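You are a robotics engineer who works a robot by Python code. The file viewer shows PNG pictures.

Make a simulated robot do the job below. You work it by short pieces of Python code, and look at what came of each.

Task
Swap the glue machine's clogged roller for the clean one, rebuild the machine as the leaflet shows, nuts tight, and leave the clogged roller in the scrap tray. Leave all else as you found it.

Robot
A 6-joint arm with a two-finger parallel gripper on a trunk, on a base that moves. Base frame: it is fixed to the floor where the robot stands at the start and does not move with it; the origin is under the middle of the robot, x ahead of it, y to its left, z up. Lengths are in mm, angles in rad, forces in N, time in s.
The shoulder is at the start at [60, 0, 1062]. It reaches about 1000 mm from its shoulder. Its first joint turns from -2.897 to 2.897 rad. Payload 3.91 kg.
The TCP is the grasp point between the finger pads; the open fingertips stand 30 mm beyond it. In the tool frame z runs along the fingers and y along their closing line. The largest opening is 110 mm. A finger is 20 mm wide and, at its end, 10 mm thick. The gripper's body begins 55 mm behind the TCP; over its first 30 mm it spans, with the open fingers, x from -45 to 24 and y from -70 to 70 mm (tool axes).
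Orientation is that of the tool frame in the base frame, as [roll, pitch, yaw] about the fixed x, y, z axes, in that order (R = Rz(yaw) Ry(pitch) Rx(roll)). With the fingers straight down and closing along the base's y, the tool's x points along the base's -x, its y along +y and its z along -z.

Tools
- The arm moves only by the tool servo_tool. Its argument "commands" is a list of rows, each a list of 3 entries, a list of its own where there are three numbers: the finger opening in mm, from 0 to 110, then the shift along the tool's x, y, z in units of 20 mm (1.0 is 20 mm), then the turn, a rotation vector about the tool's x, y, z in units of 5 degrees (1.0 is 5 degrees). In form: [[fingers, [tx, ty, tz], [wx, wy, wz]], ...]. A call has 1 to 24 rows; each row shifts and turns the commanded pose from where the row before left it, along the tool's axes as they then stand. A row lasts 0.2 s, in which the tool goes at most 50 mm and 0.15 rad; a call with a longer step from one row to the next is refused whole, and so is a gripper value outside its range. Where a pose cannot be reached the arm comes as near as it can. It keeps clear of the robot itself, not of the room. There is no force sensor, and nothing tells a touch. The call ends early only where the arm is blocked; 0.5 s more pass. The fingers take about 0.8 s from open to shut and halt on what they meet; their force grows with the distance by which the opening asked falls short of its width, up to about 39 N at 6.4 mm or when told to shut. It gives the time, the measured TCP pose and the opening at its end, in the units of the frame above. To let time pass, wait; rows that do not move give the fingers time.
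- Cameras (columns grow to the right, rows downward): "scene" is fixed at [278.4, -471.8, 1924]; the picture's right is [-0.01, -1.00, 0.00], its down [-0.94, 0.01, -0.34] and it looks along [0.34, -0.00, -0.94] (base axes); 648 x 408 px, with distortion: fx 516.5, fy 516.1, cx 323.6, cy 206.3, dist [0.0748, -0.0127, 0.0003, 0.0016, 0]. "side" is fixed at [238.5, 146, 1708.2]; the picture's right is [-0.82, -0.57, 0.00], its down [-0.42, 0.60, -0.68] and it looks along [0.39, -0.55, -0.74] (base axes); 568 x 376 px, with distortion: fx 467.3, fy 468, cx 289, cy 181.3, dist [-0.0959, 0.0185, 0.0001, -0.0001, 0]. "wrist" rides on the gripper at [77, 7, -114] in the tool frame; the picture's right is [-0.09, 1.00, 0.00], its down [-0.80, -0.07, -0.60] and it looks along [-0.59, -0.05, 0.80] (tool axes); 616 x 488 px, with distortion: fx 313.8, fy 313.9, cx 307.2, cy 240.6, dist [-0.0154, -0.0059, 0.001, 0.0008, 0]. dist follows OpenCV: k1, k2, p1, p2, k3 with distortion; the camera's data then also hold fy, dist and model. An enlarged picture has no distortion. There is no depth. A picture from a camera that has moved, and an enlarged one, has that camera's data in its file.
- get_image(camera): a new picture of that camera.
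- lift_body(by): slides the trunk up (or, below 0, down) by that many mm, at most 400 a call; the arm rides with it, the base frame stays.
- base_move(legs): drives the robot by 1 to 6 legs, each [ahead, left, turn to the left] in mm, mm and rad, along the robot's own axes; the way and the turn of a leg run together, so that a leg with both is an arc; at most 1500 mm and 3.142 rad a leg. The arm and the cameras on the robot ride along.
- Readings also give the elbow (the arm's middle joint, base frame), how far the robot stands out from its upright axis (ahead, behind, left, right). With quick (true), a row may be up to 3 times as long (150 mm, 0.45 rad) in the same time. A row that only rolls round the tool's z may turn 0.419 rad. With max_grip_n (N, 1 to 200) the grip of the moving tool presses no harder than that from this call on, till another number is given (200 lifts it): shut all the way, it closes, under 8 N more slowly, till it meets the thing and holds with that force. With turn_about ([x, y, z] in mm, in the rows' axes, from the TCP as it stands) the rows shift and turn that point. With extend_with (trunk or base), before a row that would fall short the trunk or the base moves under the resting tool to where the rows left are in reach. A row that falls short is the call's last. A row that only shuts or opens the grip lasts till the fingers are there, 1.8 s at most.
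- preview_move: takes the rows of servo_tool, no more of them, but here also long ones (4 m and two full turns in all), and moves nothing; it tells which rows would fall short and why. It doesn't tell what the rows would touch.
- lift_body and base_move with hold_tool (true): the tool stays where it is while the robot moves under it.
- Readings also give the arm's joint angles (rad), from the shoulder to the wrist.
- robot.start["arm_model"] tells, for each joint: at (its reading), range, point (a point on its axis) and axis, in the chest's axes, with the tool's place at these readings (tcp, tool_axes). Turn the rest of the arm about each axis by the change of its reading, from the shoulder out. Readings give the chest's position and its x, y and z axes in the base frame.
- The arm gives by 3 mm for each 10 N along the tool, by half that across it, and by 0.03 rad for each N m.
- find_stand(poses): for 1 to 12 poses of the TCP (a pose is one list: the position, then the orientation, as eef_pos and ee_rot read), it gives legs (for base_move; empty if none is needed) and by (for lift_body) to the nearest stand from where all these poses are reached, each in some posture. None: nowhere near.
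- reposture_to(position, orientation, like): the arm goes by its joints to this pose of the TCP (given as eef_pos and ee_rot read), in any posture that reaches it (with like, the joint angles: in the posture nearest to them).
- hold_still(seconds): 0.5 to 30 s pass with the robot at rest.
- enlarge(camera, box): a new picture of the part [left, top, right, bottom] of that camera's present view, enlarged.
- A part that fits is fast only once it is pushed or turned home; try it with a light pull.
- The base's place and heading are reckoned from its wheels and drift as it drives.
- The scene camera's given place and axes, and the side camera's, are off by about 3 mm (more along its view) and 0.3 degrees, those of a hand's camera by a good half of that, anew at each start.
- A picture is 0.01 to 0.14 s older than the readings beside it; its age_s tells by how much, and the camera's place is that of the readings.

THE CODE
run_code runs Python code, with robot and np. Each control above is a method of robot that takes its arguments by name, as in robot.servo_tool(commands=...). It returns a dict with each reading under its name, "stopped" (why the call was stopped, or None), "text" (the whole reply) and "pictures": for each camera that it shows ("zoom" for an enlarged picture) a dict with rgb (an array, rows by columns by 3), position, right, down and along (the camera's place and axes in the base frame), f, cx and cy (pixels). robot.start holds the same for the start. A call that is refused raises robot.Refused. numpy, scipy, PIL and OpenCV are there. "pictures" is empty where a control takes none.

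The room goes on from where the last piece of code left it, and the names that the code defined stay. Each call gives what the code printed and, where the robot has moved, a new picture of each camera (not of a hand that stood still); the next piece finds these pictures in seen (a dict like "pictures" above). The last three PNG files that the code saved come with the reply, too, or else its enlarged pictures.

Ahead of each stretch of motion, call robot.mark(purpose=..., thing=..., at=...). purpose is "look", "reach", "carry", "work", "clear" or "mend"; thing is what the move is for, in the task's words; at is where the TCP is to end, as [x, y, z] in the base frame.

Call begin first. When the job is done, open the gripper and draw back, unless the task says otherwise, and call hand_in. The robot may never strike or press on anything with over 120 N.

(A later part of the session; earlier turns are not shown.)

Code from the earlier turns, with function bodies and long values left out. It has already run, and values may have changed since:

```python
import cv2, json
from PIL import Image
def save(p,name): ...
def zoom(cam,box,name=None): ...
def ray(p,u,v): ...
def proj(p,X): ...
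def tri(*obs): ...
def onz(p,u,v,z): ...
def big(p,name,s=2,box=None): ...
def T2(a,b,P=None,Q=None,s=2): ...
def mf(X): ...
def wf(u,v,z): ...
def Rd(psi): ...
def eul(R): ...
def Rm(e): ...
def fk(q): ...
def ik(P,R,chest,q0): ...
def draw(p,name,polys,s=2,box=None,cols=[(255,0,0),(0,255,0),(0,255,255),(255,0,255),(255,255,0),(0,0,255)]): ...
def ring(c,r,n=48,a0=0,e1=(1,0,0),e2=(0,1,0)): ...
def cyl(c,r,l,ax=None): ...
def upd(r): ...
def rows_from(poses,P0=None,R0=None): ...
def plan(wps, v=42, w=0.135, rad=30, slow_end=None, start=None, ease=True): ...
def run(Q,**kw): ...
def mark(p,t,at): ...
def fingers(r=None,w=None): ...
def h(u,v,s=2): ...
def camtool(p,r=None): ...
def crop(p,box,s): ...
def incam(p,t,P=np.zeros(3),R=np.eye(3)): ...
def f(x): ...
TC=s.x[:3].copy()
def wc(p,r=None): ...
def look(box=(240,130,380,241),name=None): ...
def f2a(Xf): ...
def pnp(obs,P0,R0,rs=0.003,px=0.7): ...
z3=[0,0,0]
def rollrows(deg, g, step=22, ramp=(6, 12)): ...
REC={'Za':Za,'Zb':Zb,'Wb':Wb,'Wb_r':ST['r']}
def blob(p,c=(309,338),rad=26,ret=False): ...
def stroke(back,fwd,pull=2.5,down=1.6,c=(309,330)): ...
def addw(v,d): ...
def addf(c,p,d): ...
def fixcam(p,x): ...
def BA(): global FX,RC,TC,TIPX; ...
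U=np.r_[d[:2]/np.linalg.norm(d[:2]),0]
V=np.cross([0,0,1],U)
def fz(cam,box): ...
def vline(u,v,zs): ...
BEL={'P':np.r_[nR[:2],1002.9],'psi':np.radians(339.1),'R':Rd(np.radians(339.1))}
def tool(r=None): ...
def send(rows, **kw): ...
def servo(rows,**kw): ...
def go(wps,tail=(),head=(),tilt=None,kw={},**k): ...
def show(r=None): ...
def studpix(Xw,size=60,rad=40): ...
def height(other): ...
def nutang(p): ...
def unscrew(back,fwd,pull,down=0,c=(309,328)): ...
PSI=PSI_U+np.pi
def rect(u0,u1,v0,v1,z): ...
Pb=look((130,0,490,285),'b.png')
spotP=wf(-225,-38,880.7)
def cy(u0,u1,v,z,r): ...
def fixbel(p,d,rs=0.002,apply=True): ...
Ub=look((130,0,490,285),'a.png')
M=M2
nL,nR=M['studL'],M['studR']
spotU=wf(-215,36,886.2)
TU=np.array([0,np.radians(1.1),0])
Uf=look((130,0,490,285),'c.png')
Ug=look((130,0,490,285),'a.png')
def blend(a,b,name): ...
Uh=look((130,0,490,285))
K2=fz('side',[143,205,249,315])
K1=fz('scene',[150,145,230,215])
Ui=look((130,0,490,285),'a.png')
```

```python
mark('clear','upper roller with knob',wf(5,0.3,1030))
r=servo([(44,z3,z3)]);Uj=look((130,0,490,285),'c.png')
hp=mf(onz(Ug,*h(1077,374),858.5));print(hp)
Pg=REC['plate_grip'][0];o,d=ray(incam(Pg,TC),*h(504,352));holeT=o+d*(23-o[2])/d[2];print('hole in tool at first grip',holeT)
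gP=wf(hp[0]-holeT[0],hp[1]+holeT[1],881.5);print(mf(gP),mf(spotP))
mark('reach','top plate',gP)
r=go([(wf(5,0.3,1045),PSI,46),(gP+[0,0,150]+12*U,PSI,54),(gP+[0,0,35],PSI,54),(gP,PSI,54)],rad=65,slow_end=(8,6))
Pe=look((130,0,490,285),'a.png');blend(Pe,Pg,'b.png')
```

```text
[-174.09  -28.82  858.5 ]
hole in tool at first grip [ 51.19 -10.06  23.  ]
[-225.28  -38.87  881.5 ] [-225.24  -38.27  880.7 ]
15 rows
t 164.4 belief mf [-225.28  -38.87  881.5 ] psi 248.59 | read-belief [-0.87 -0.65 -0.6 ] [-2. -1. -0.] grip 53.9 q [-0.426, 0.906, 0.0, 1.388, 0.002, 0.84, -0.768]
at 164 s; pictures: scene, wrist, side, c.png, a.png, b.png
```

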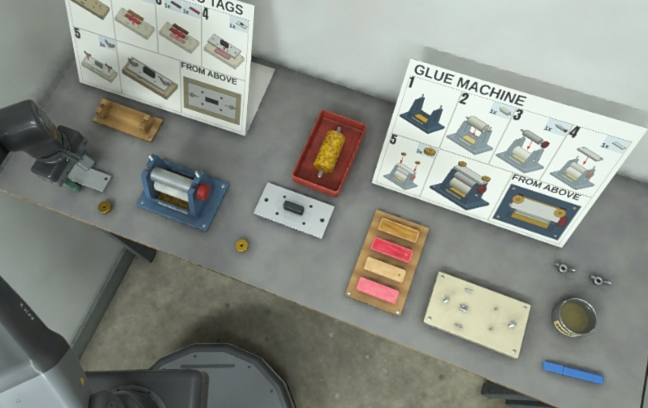

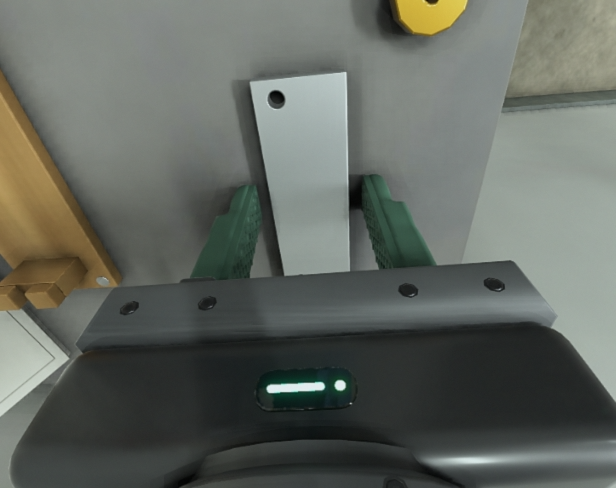

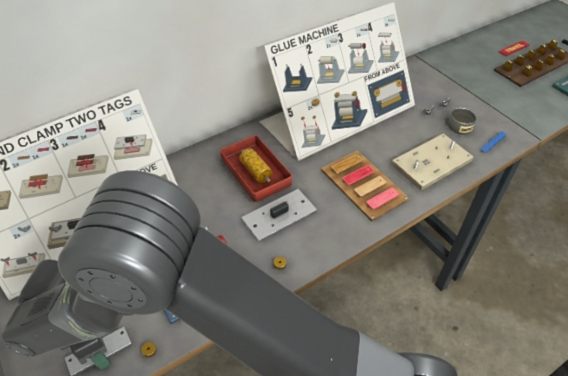

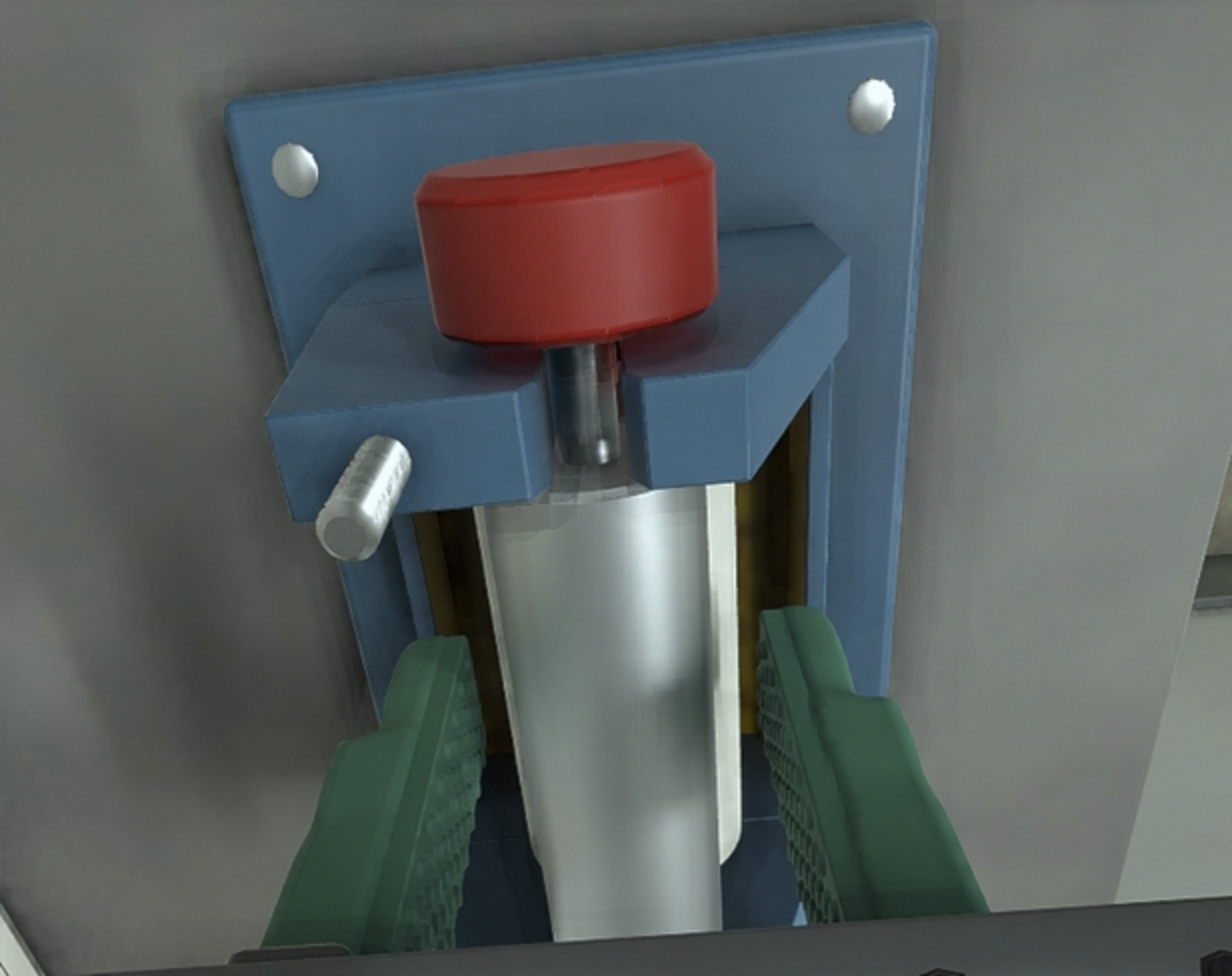

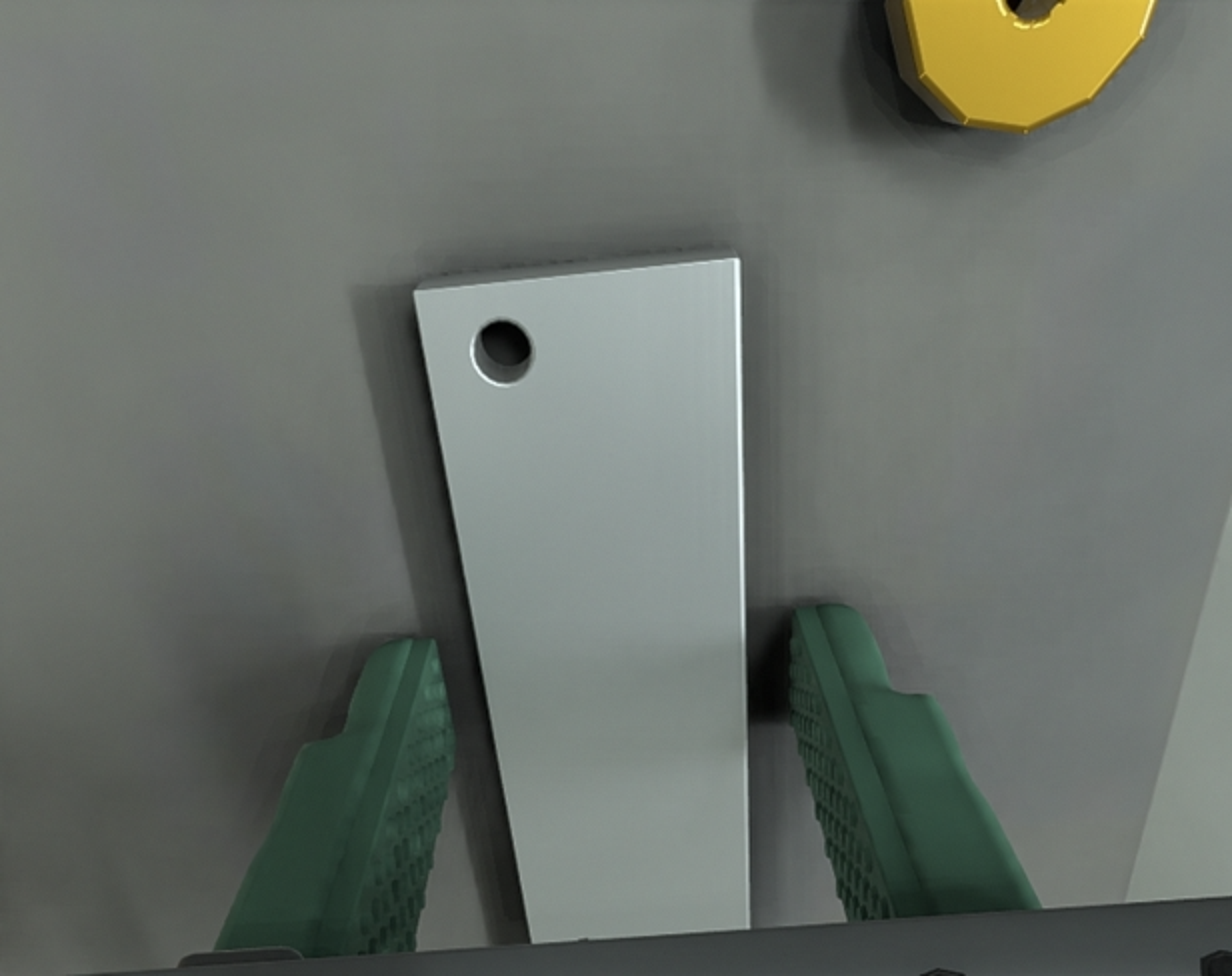

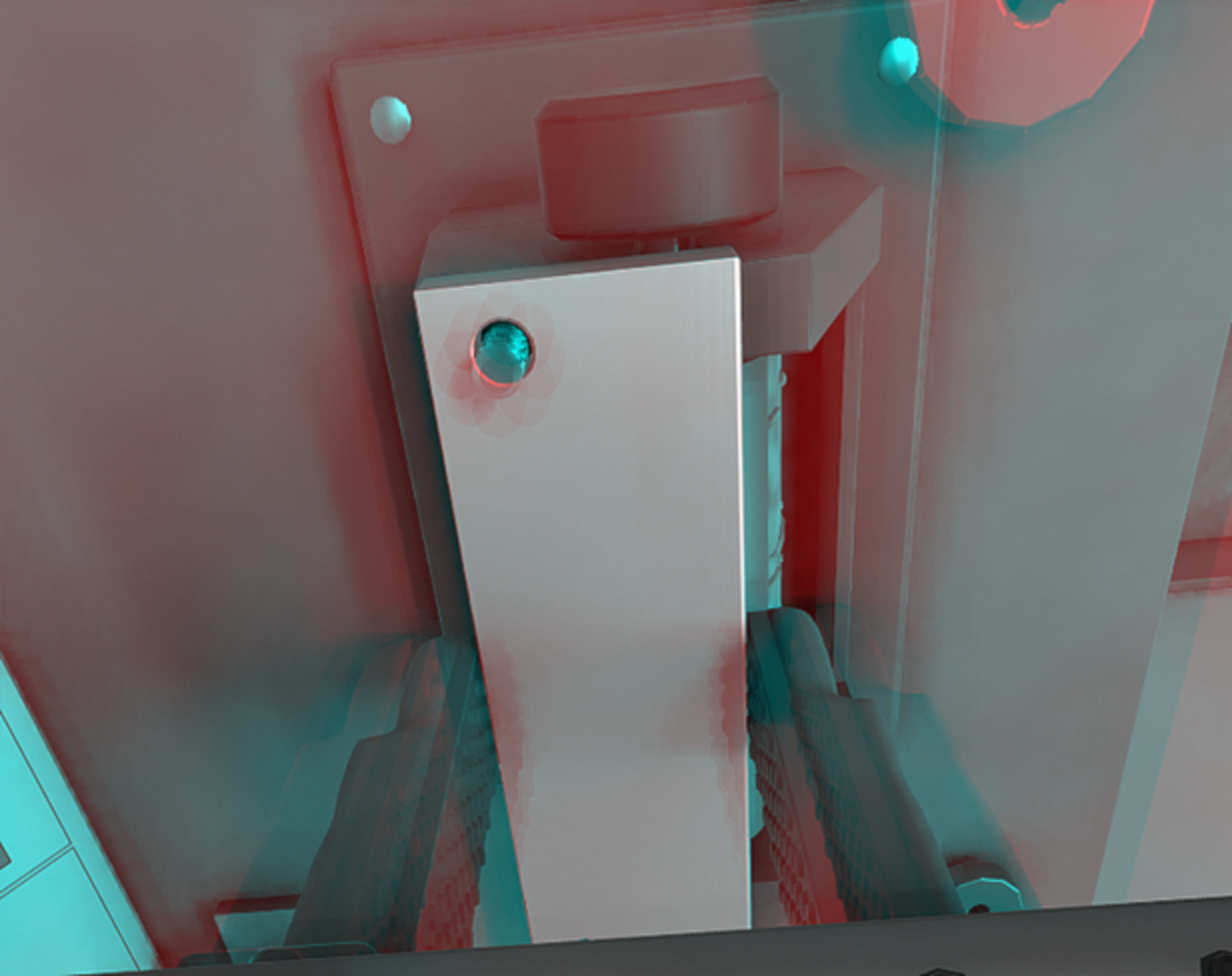

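```python
r=servo([(0,z3,z3)]);show()
mark('carry','top plate',wf(0.5,12.2,988))
r=go([(gP+[0,0,35],PSI,0),(wf(-215,-35,1045),PSI,0),(wf(0.5,12.2,1048),PSI,0),(wf(0.5,12.2,1017),PSI,0)],rad=60,slow_end=(5,7))
Pf=look((130,0,490,285),'a.png');blend(Pf,Pb,'b.png')
K2=fz('side',[143,205,249,315]);big(K2,'c.png')
```

```text
t 166.0 belief mf [-225.28  -38.87  881.5 ] psi 248.59 | read-belief [-0.97 -2.05 -0.9 ] [-2. -3. -0.] grip 39.1 q [-0.428, 0.904, 0.0, 1.391, 0.0, 0.834, -0.766]
14 rows
t 169.1 belief mf [   0.5   12.2 1017. ] psi 248.59 | read-belief [-1.19 -1.91  0.  ] [ 2. -6. -1.] grip 39.1 q [-0.003, 0.588, 0.0, 1.501, 0.007, 1.04, -1.192]
at 169 s; pictures: scene, wrist, side, a.png, b.png, c.png
```

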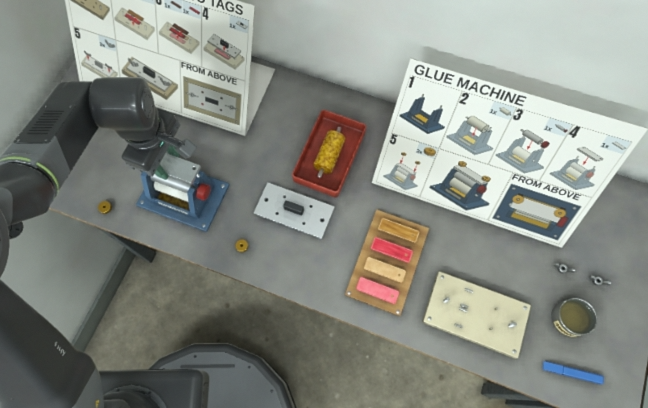

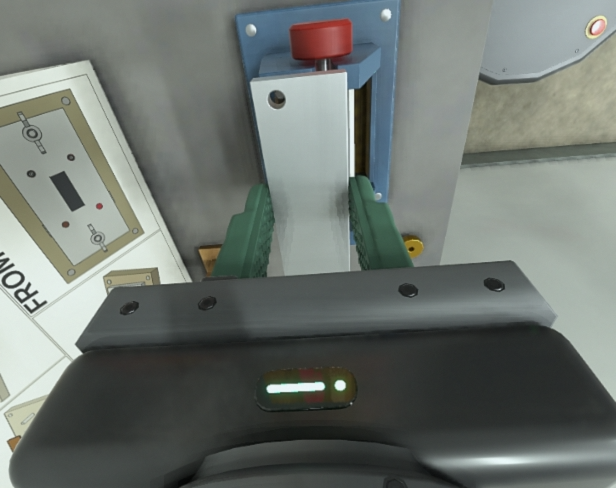

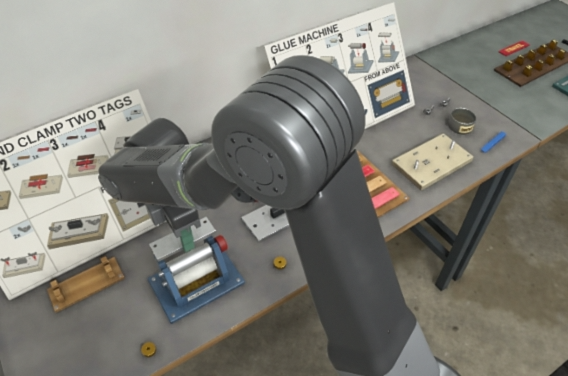

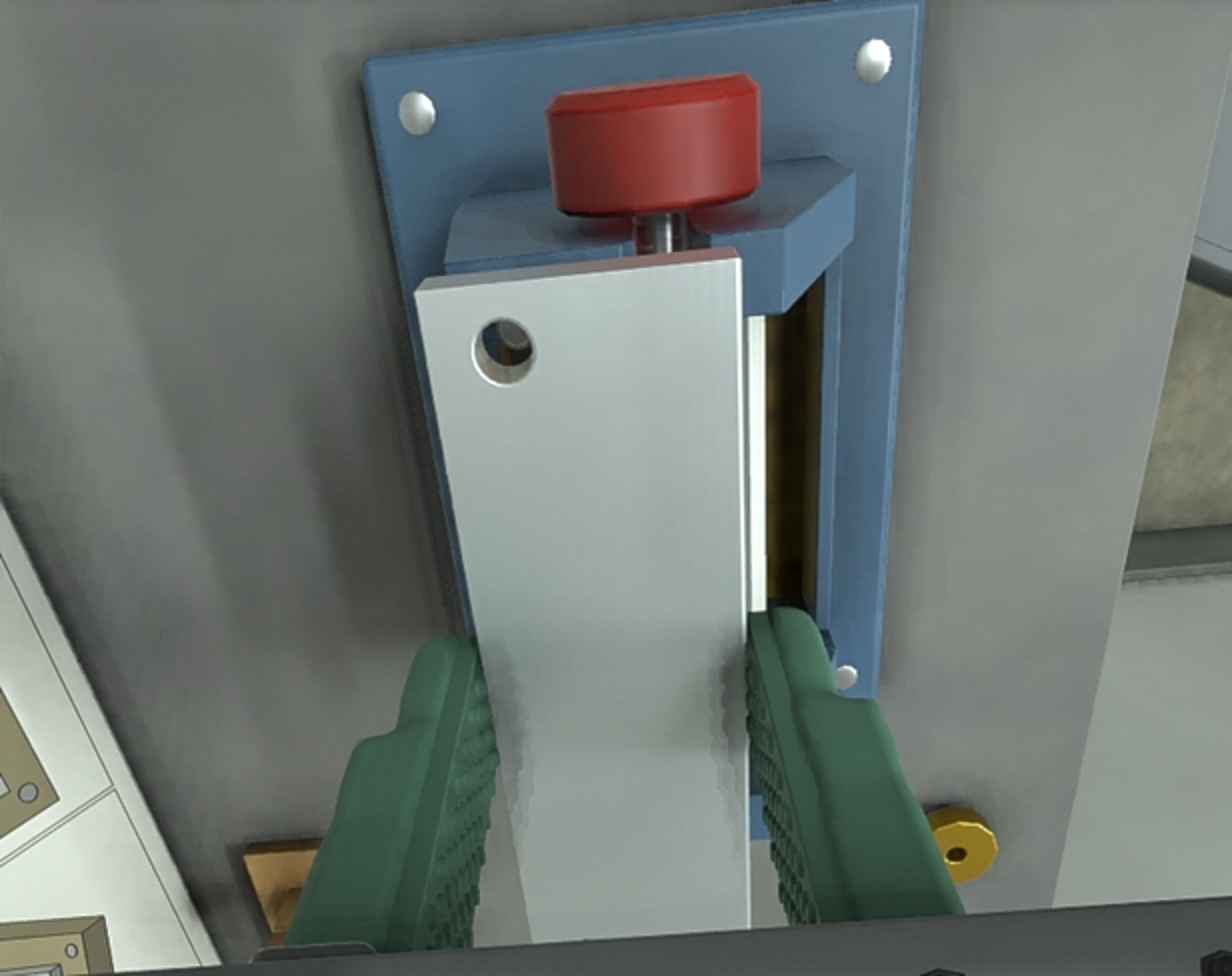

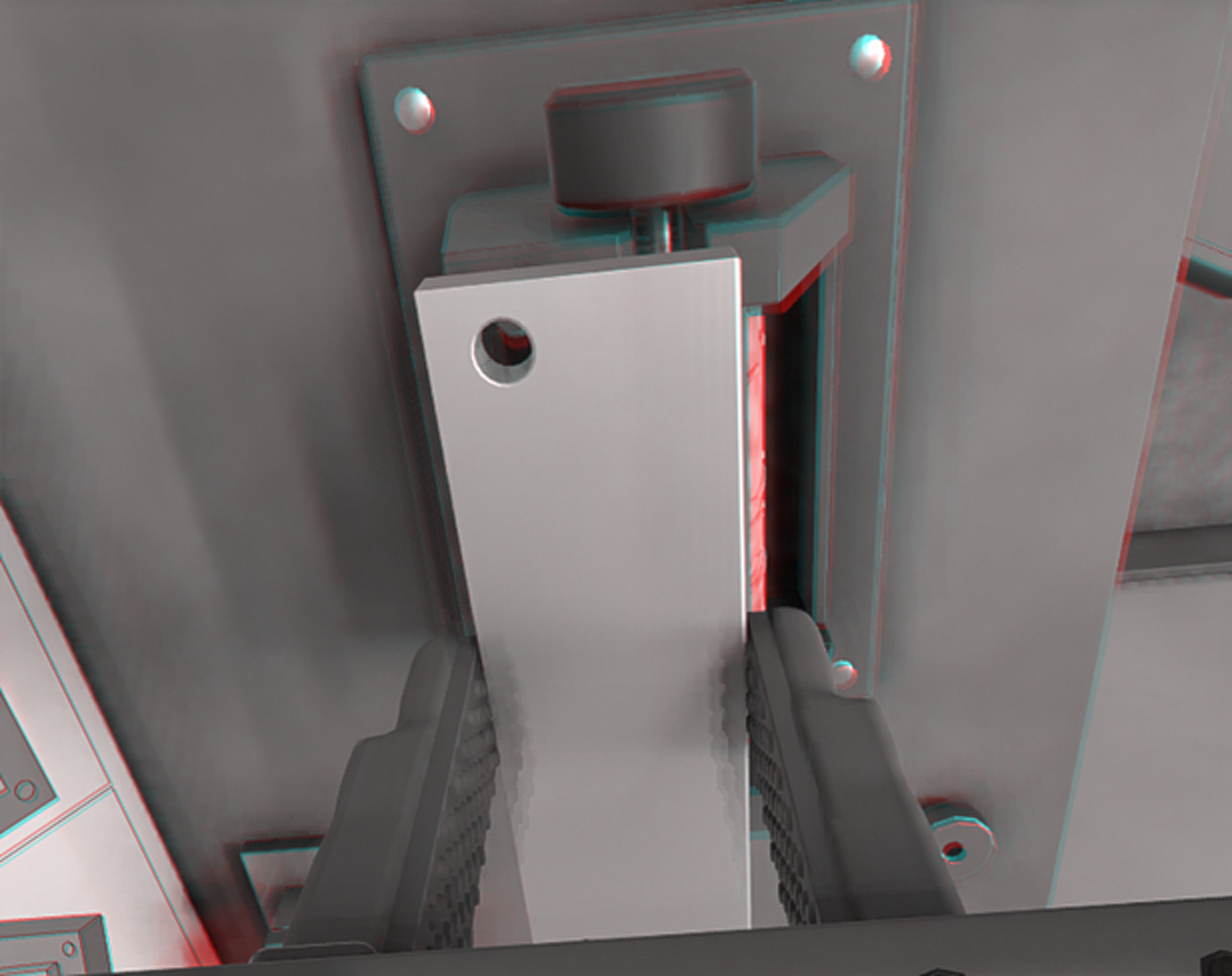

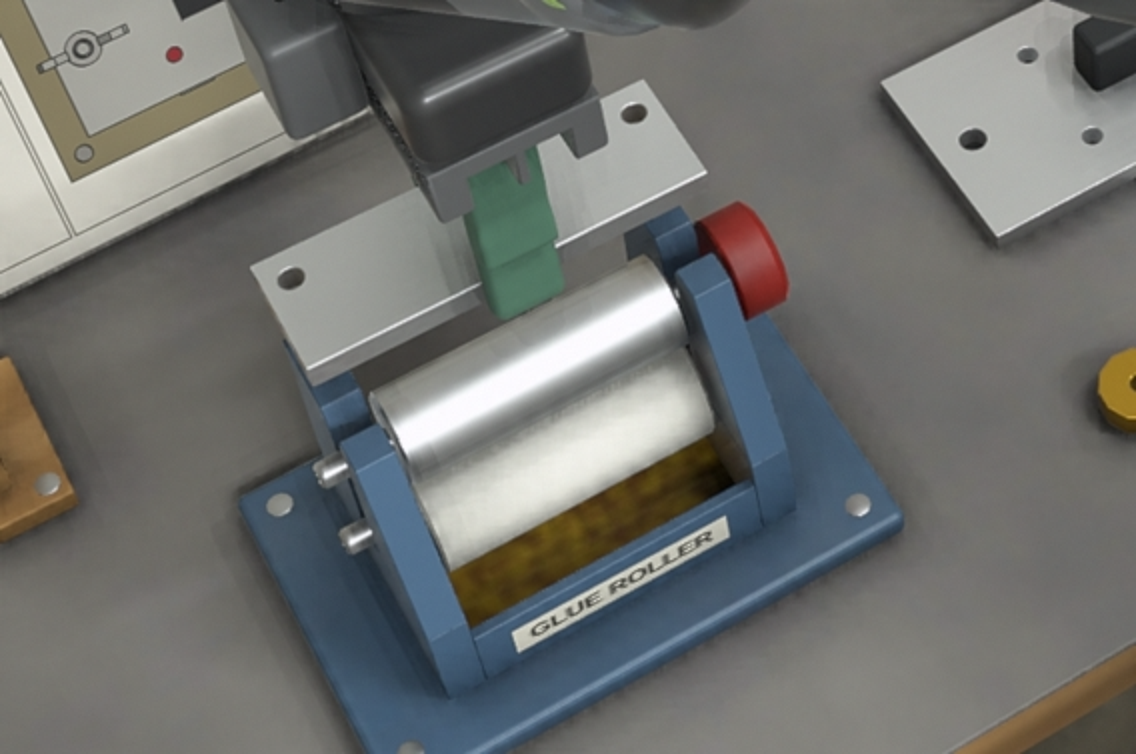

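```python
Hz=look((240,65,320,128));ct=incam(Hz,TC)
draw(ct,'a.png',[ring(holeT,3.75),ring(holeT+[0,0,8],3.75),ring([holeT[0],holeT[1],38.5],2.0),[[holeT[0],holeT[1],38.5]]])
fixbel(Pf,{'rivBR':(417,113),'rivFR':(873,60),'rivFL':(845,677),'cheekR_top_outer_front':(783,229),'cheekR_top_inner_front':(783,312)},rs=0.002,apply=False)
P_,R_=tool();BEL['P']=wf(0,12.3,1018)
fixbel(Pb,{'rivBR':(412,108),'rivFR':(866,55),'rivFL':(841,671),'cheekR_top_outer_front':(777,219),'cheekR_top_inner_front':(778,302)},rs=0.002,apply=False)
BEL['P']=wf(0,12.3,988)
fixbel(Pg,{'rivBR':(391,119),'rivFR':(898,61),'studR':(497,376),'cheekR_top_outer_front':(808,254),'cheekR_top_inner_front':(809,351)},rs=0.002,apply=False)
BEL['P']=P_
```

```text
hand at [   1.11   12.73 1016.98] belief [   0.5   12.2 1017. ] drot [ 1.4  -2.42 -0.8 ] res [-0.26  0.07 -0.38  0.73 -0.24  0.24  0.42 -0.74  0.16  0.05]
hand at [  -0.05   12.18 1018.71] belief [   0.    12.3 1018. ] drot [ 1.34 -0.07 -1.24] res [ 0.24 -0.16  0.12  0.41 -0.2   0.34  0.22 -0.55 -0.39  0.22]
hand at [  0.55  12.27 988.64] belief [  0.   12.3 988. ] drot [ 0.8   0.38 -0.82] res [ 0.12 -0.04  0.11  0.22 -0.2  -0.14  0.71  0.02 -0.68  0.02]
at 169 s; pictures: a.png
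```

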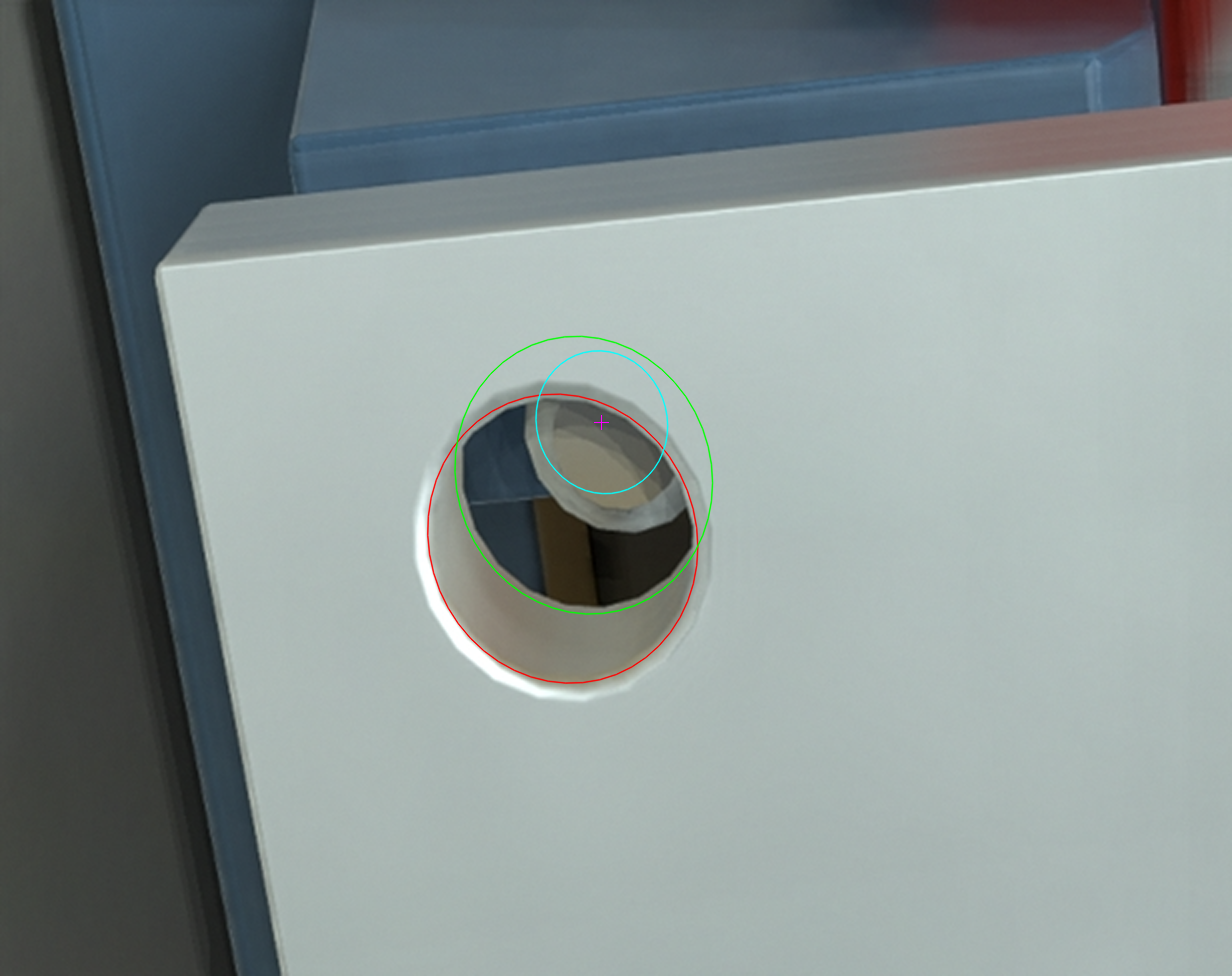

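```python
BEL['P']=wf(1.0,12.7,1017)
r=go([(wf(0.5,12.2,1012),PSI,0),(wf(0.5,12.2,987.9),PSI,0)],v=5,rad=2)
Ph=look((130,0,490,285),'a.png');blend(Ph,Pg,'b.png')
K2=fz('side',[143,205,249,315]);big(K2,'c.png')
```

```text
6 rows
t 170.6 belief mf [  0.5  12.2 987.9] psi 248.59 | read-belief [-2.09 -0.01 -0.8 ] [ 1. -8. -1.] grip 39.1 q [-0.007, 0.63, 0.0, 1.532, 0.007, 0.967, -1.19]
at 171 s; pictures: scene, wrist, side, a.png, b.png, c.png
```

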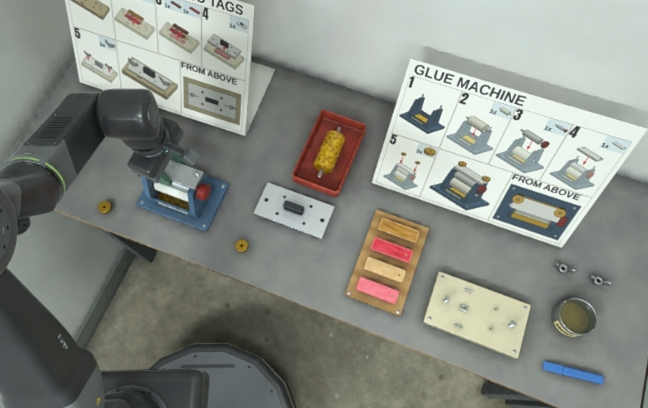

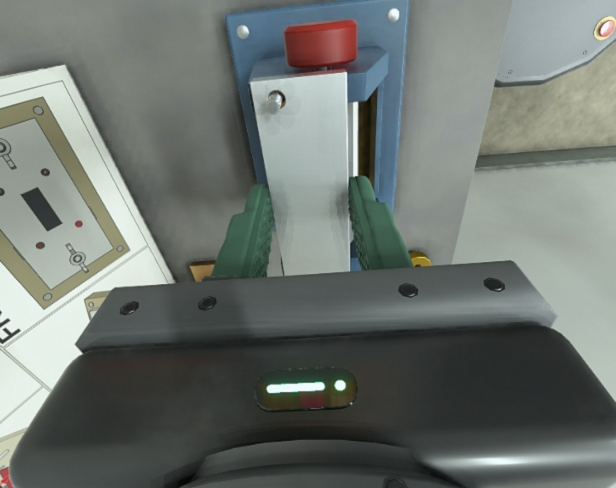

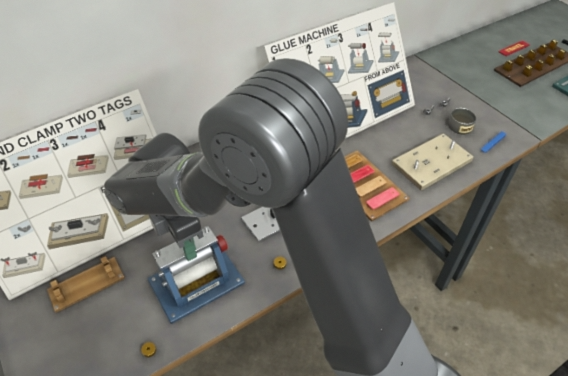

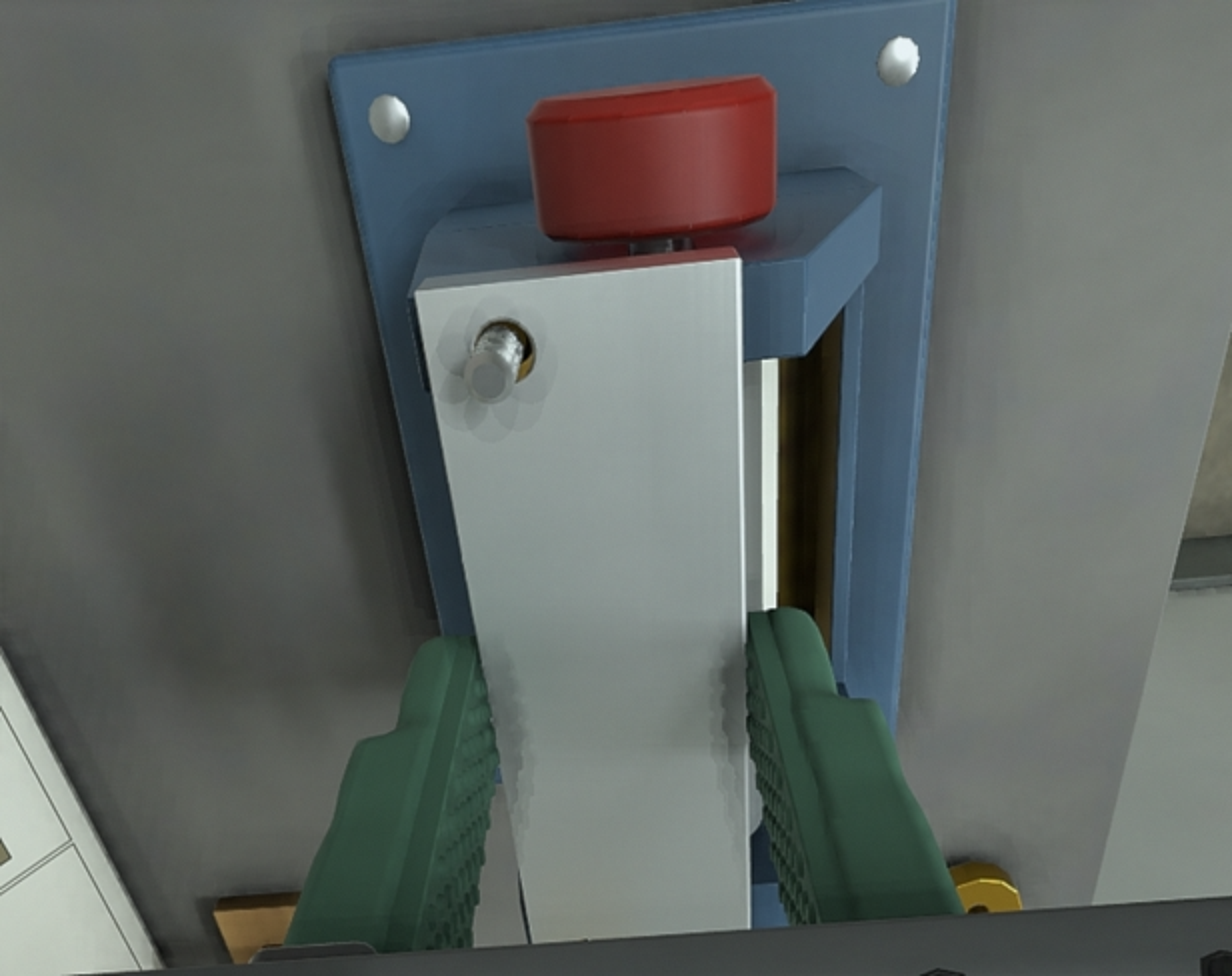

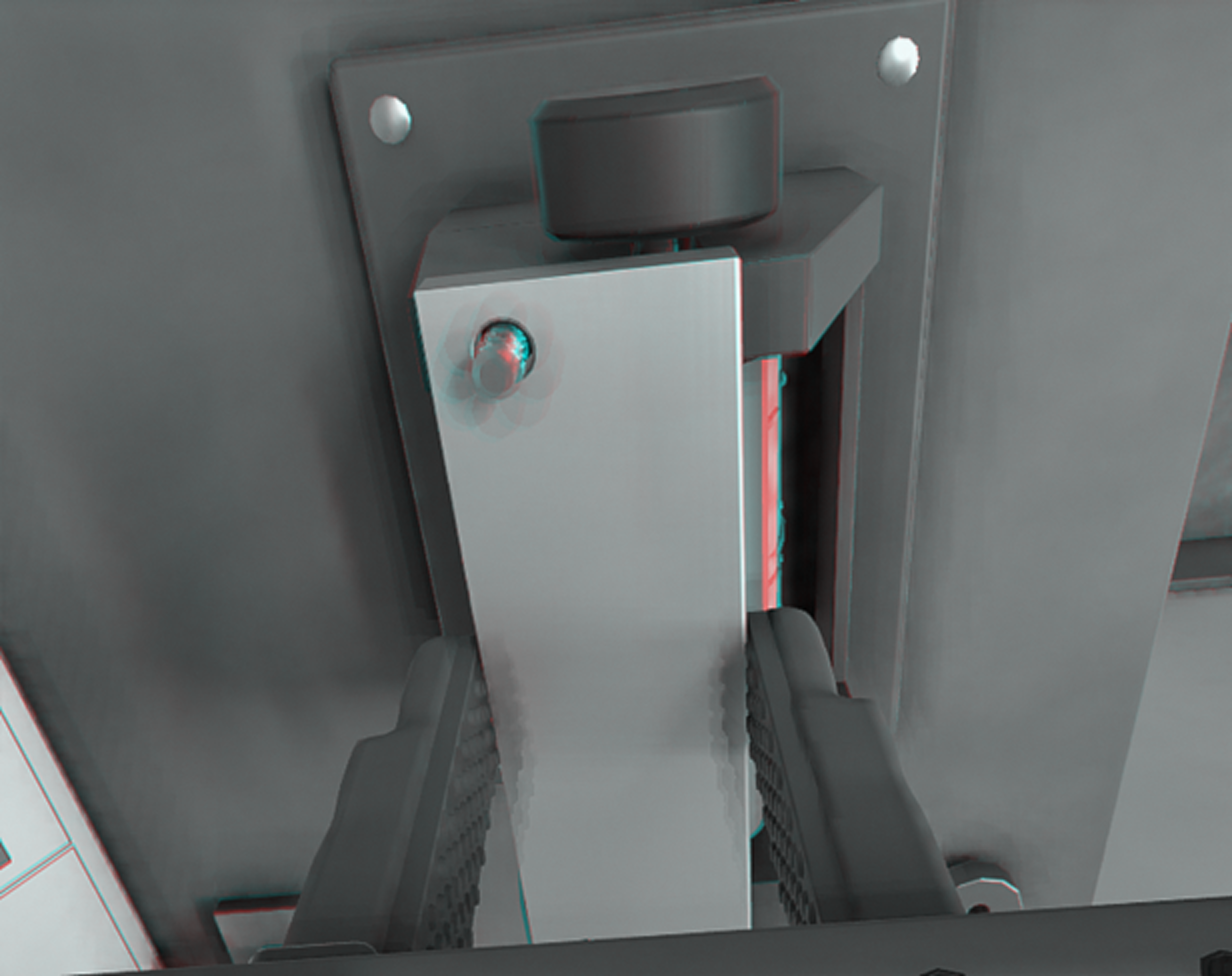

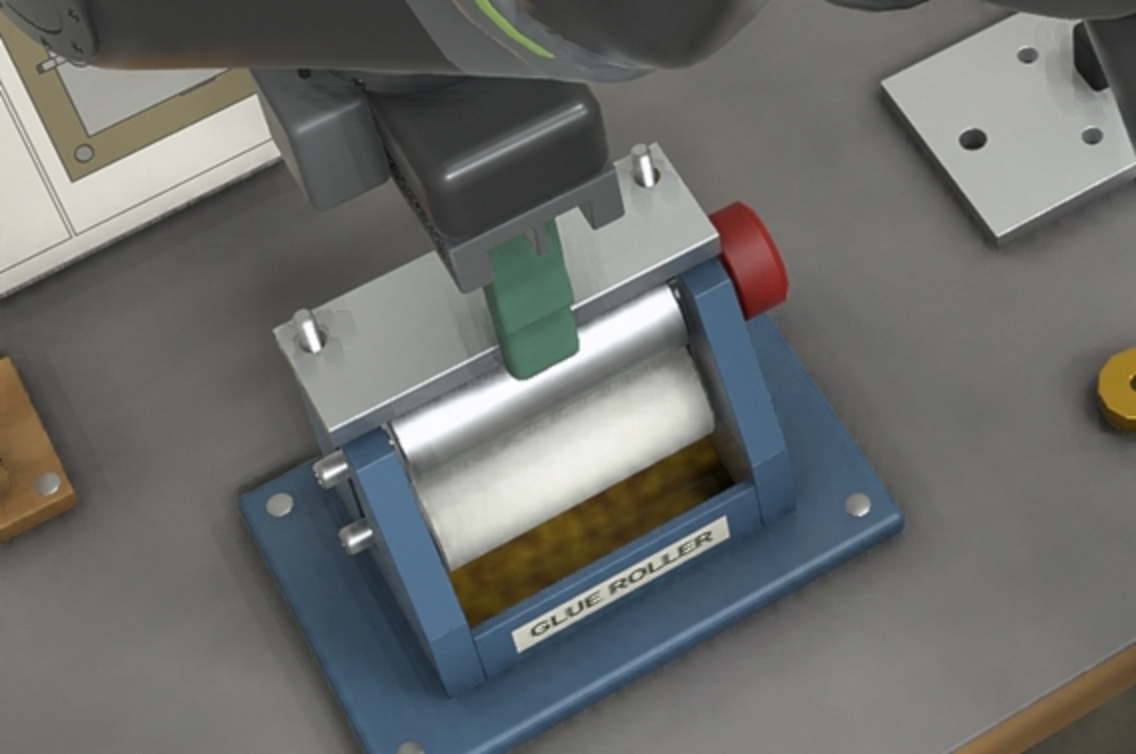

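```python
mark('clear','top plate',wf(0.5,12.2,1030))
r=servo([(54,z3,z3)]);Pi=look((130,0,490,285),'b.png')
def nutfix(X):
    out=[]
    for cam,w_,h_ in (('scene',27,17),('side',24,16)):
        c=proj(fixcam(robot.start['pictures'][cam],FX[0 if cam=='scene' else 1]),X)[0]
        p=fz(cam,[int(c[0]-w_),int(c[1]-h_),int(c[0]+w_),int(c[1]+h_)]);out.append(p)
    return out
Zs,Ps,Rs=REC['nutL_down'];tL=Ps+Rs@[0.67,0,0];tL[2]=864
a,b=nutfix(tL);draw(a,'c.png',[ring(tL,13.45,12,np.radians(266.5+15))],s=1)
gL=np.r_[tL[:2],882.6]
mark('reach','left nut',gL)
r=go([(wf(0.5,12.2,1040),PSI,52),(gL+[0,0,140]+10*U,np.radians(290),42),(gL+[0,0,35],np.radians(296.5),40),(gL,None,40)],rad=60,slow_end=(8,6))
Z=look(name='a.png');print(nutang(Z))
```

```text
14 rows
t 174.8 belief mf [-141.59  -88.13  882.6 ] psi 296.50 | read-belief [-1.66 -0.51  0.7 ] [-0. -6.  1.] grip 40.1 q [-0.38, 0.777, 0.0, 1.688, -0.002, 0.663, -1.649]
[ 0.54 -1.09 -0.04]
at 175 s; pictures: scene, wrist, side, b.png, c.png, a.png
```

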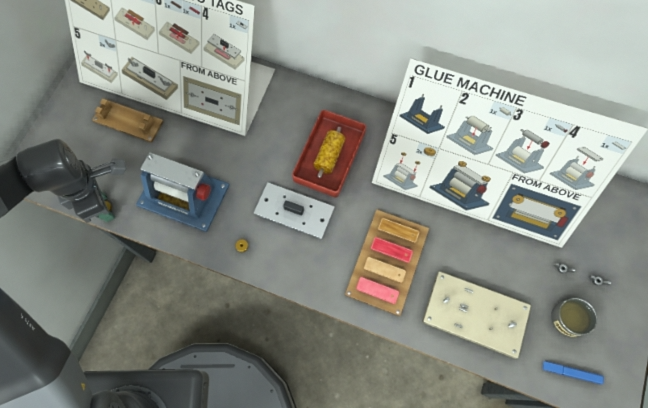

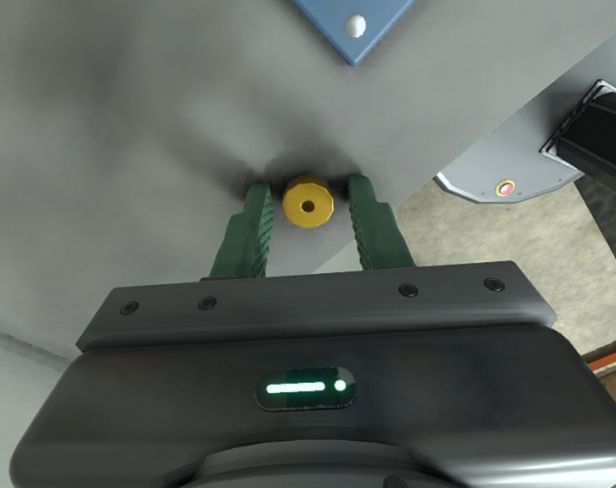

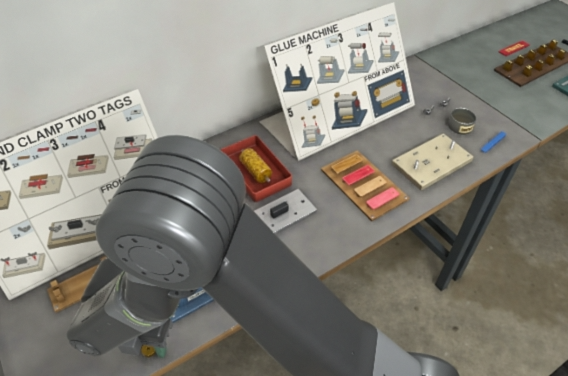

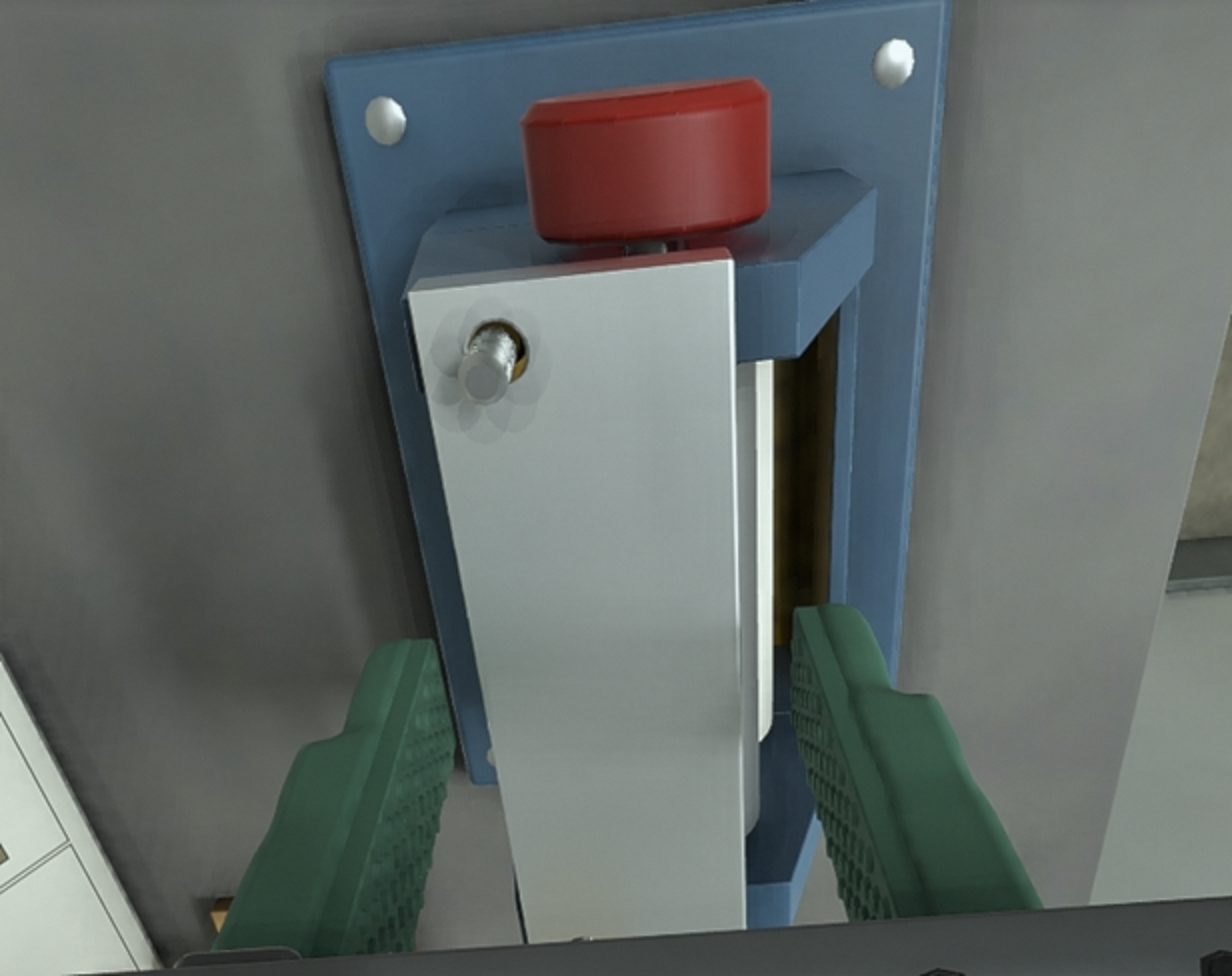

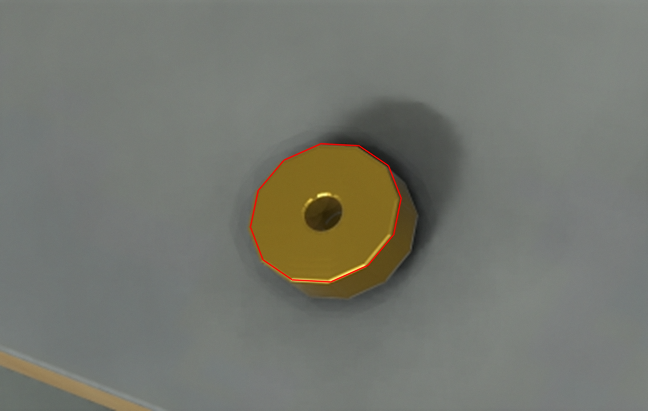

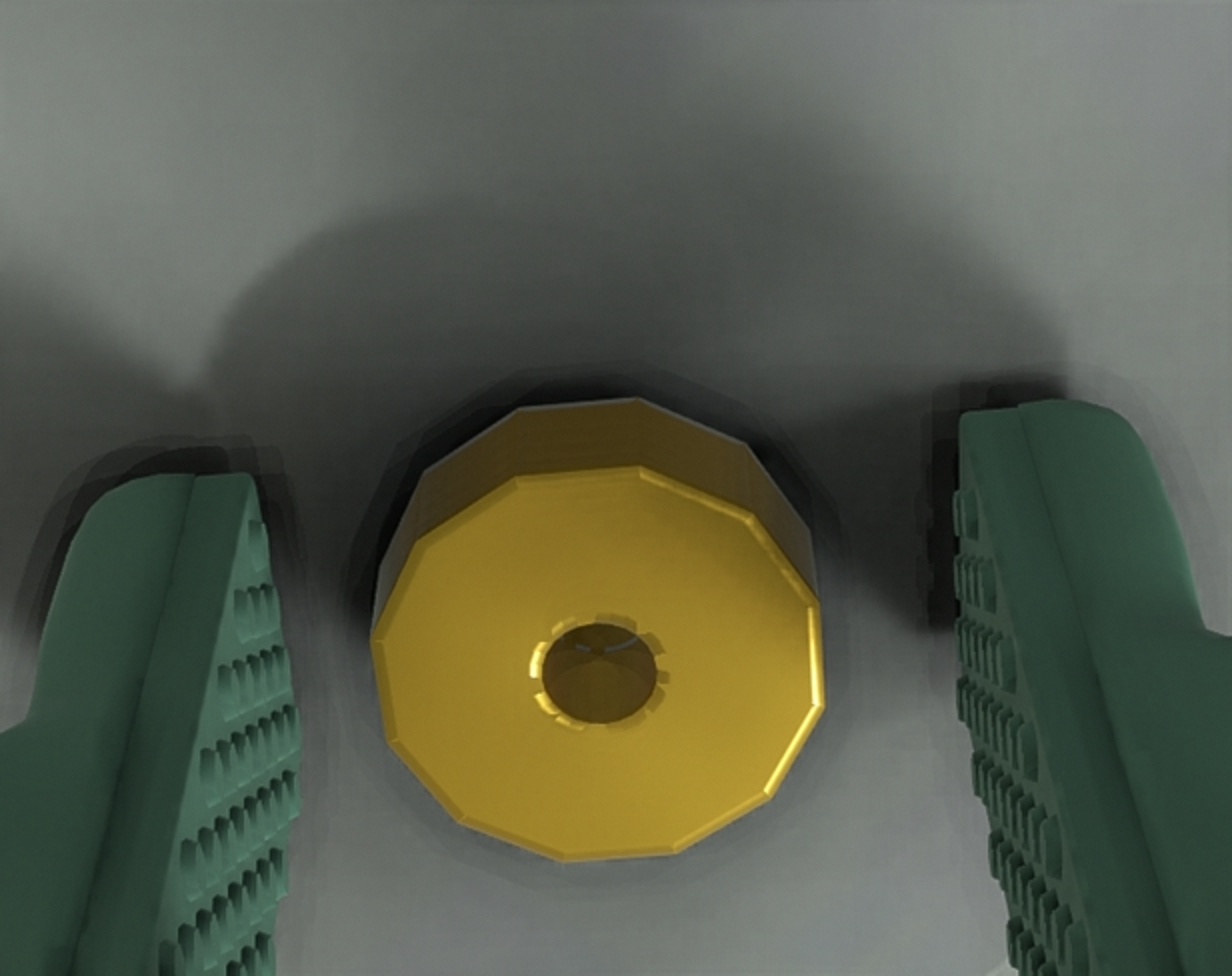

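```python
r=servo([(33,[0.35,-1.05,0],z3),(0,z3,z3)]);show()
Z=look(name='b.png');print(nutang(Z))
mark('carry','left nut',np.r_[nL[:2],1001])
r=go([(BEL['P']+[0,0,35],np.radians(298),0),(BEL['P']+[0,0,155]+6*U+6*V,np.radians(325),0),(np.r_[nL[:2],1045],np.radians(349),0),(np.r_[nL[:2],1018],np.radians(351),0)],rad=55,slow_end=(5,7))
Z=look(name='c.png');print(nutang(Z))
La=look((200,40,560,325));draw(La,'a.png',[[M[k]] for k in ('studR','rivBL','rivBR','holeL')]+[ring(np.r_[nL[:2],965],3)])
```

```text
t 175.5 belief mf [-142.13  -87.16  882.6 ] psi 296.50 | read-belief [-1.56 -0.27  0.1 ] [-2. -6.  1.] grip 24.9 q [-0.382, 0.778, 0.0, 1.684, -0.002, 0.668, -1.648]
[ 0.06  0.04 -0.19]
12 rows
t 178.5 belief mf [ -51.96   22.1  1018.  ] psi 351.00 | read-belief [-1.76  0.26 -0.6 ] [-2.  0. -2.] grip 24.9 q [-0.096, 0.634, 0.0, 1.421, 0.003, 1.082, -2.887]
[0.08 0.02 0.07]
at 179 s; pictures: scene, wrist, side, b.png, c.png, a.png
```

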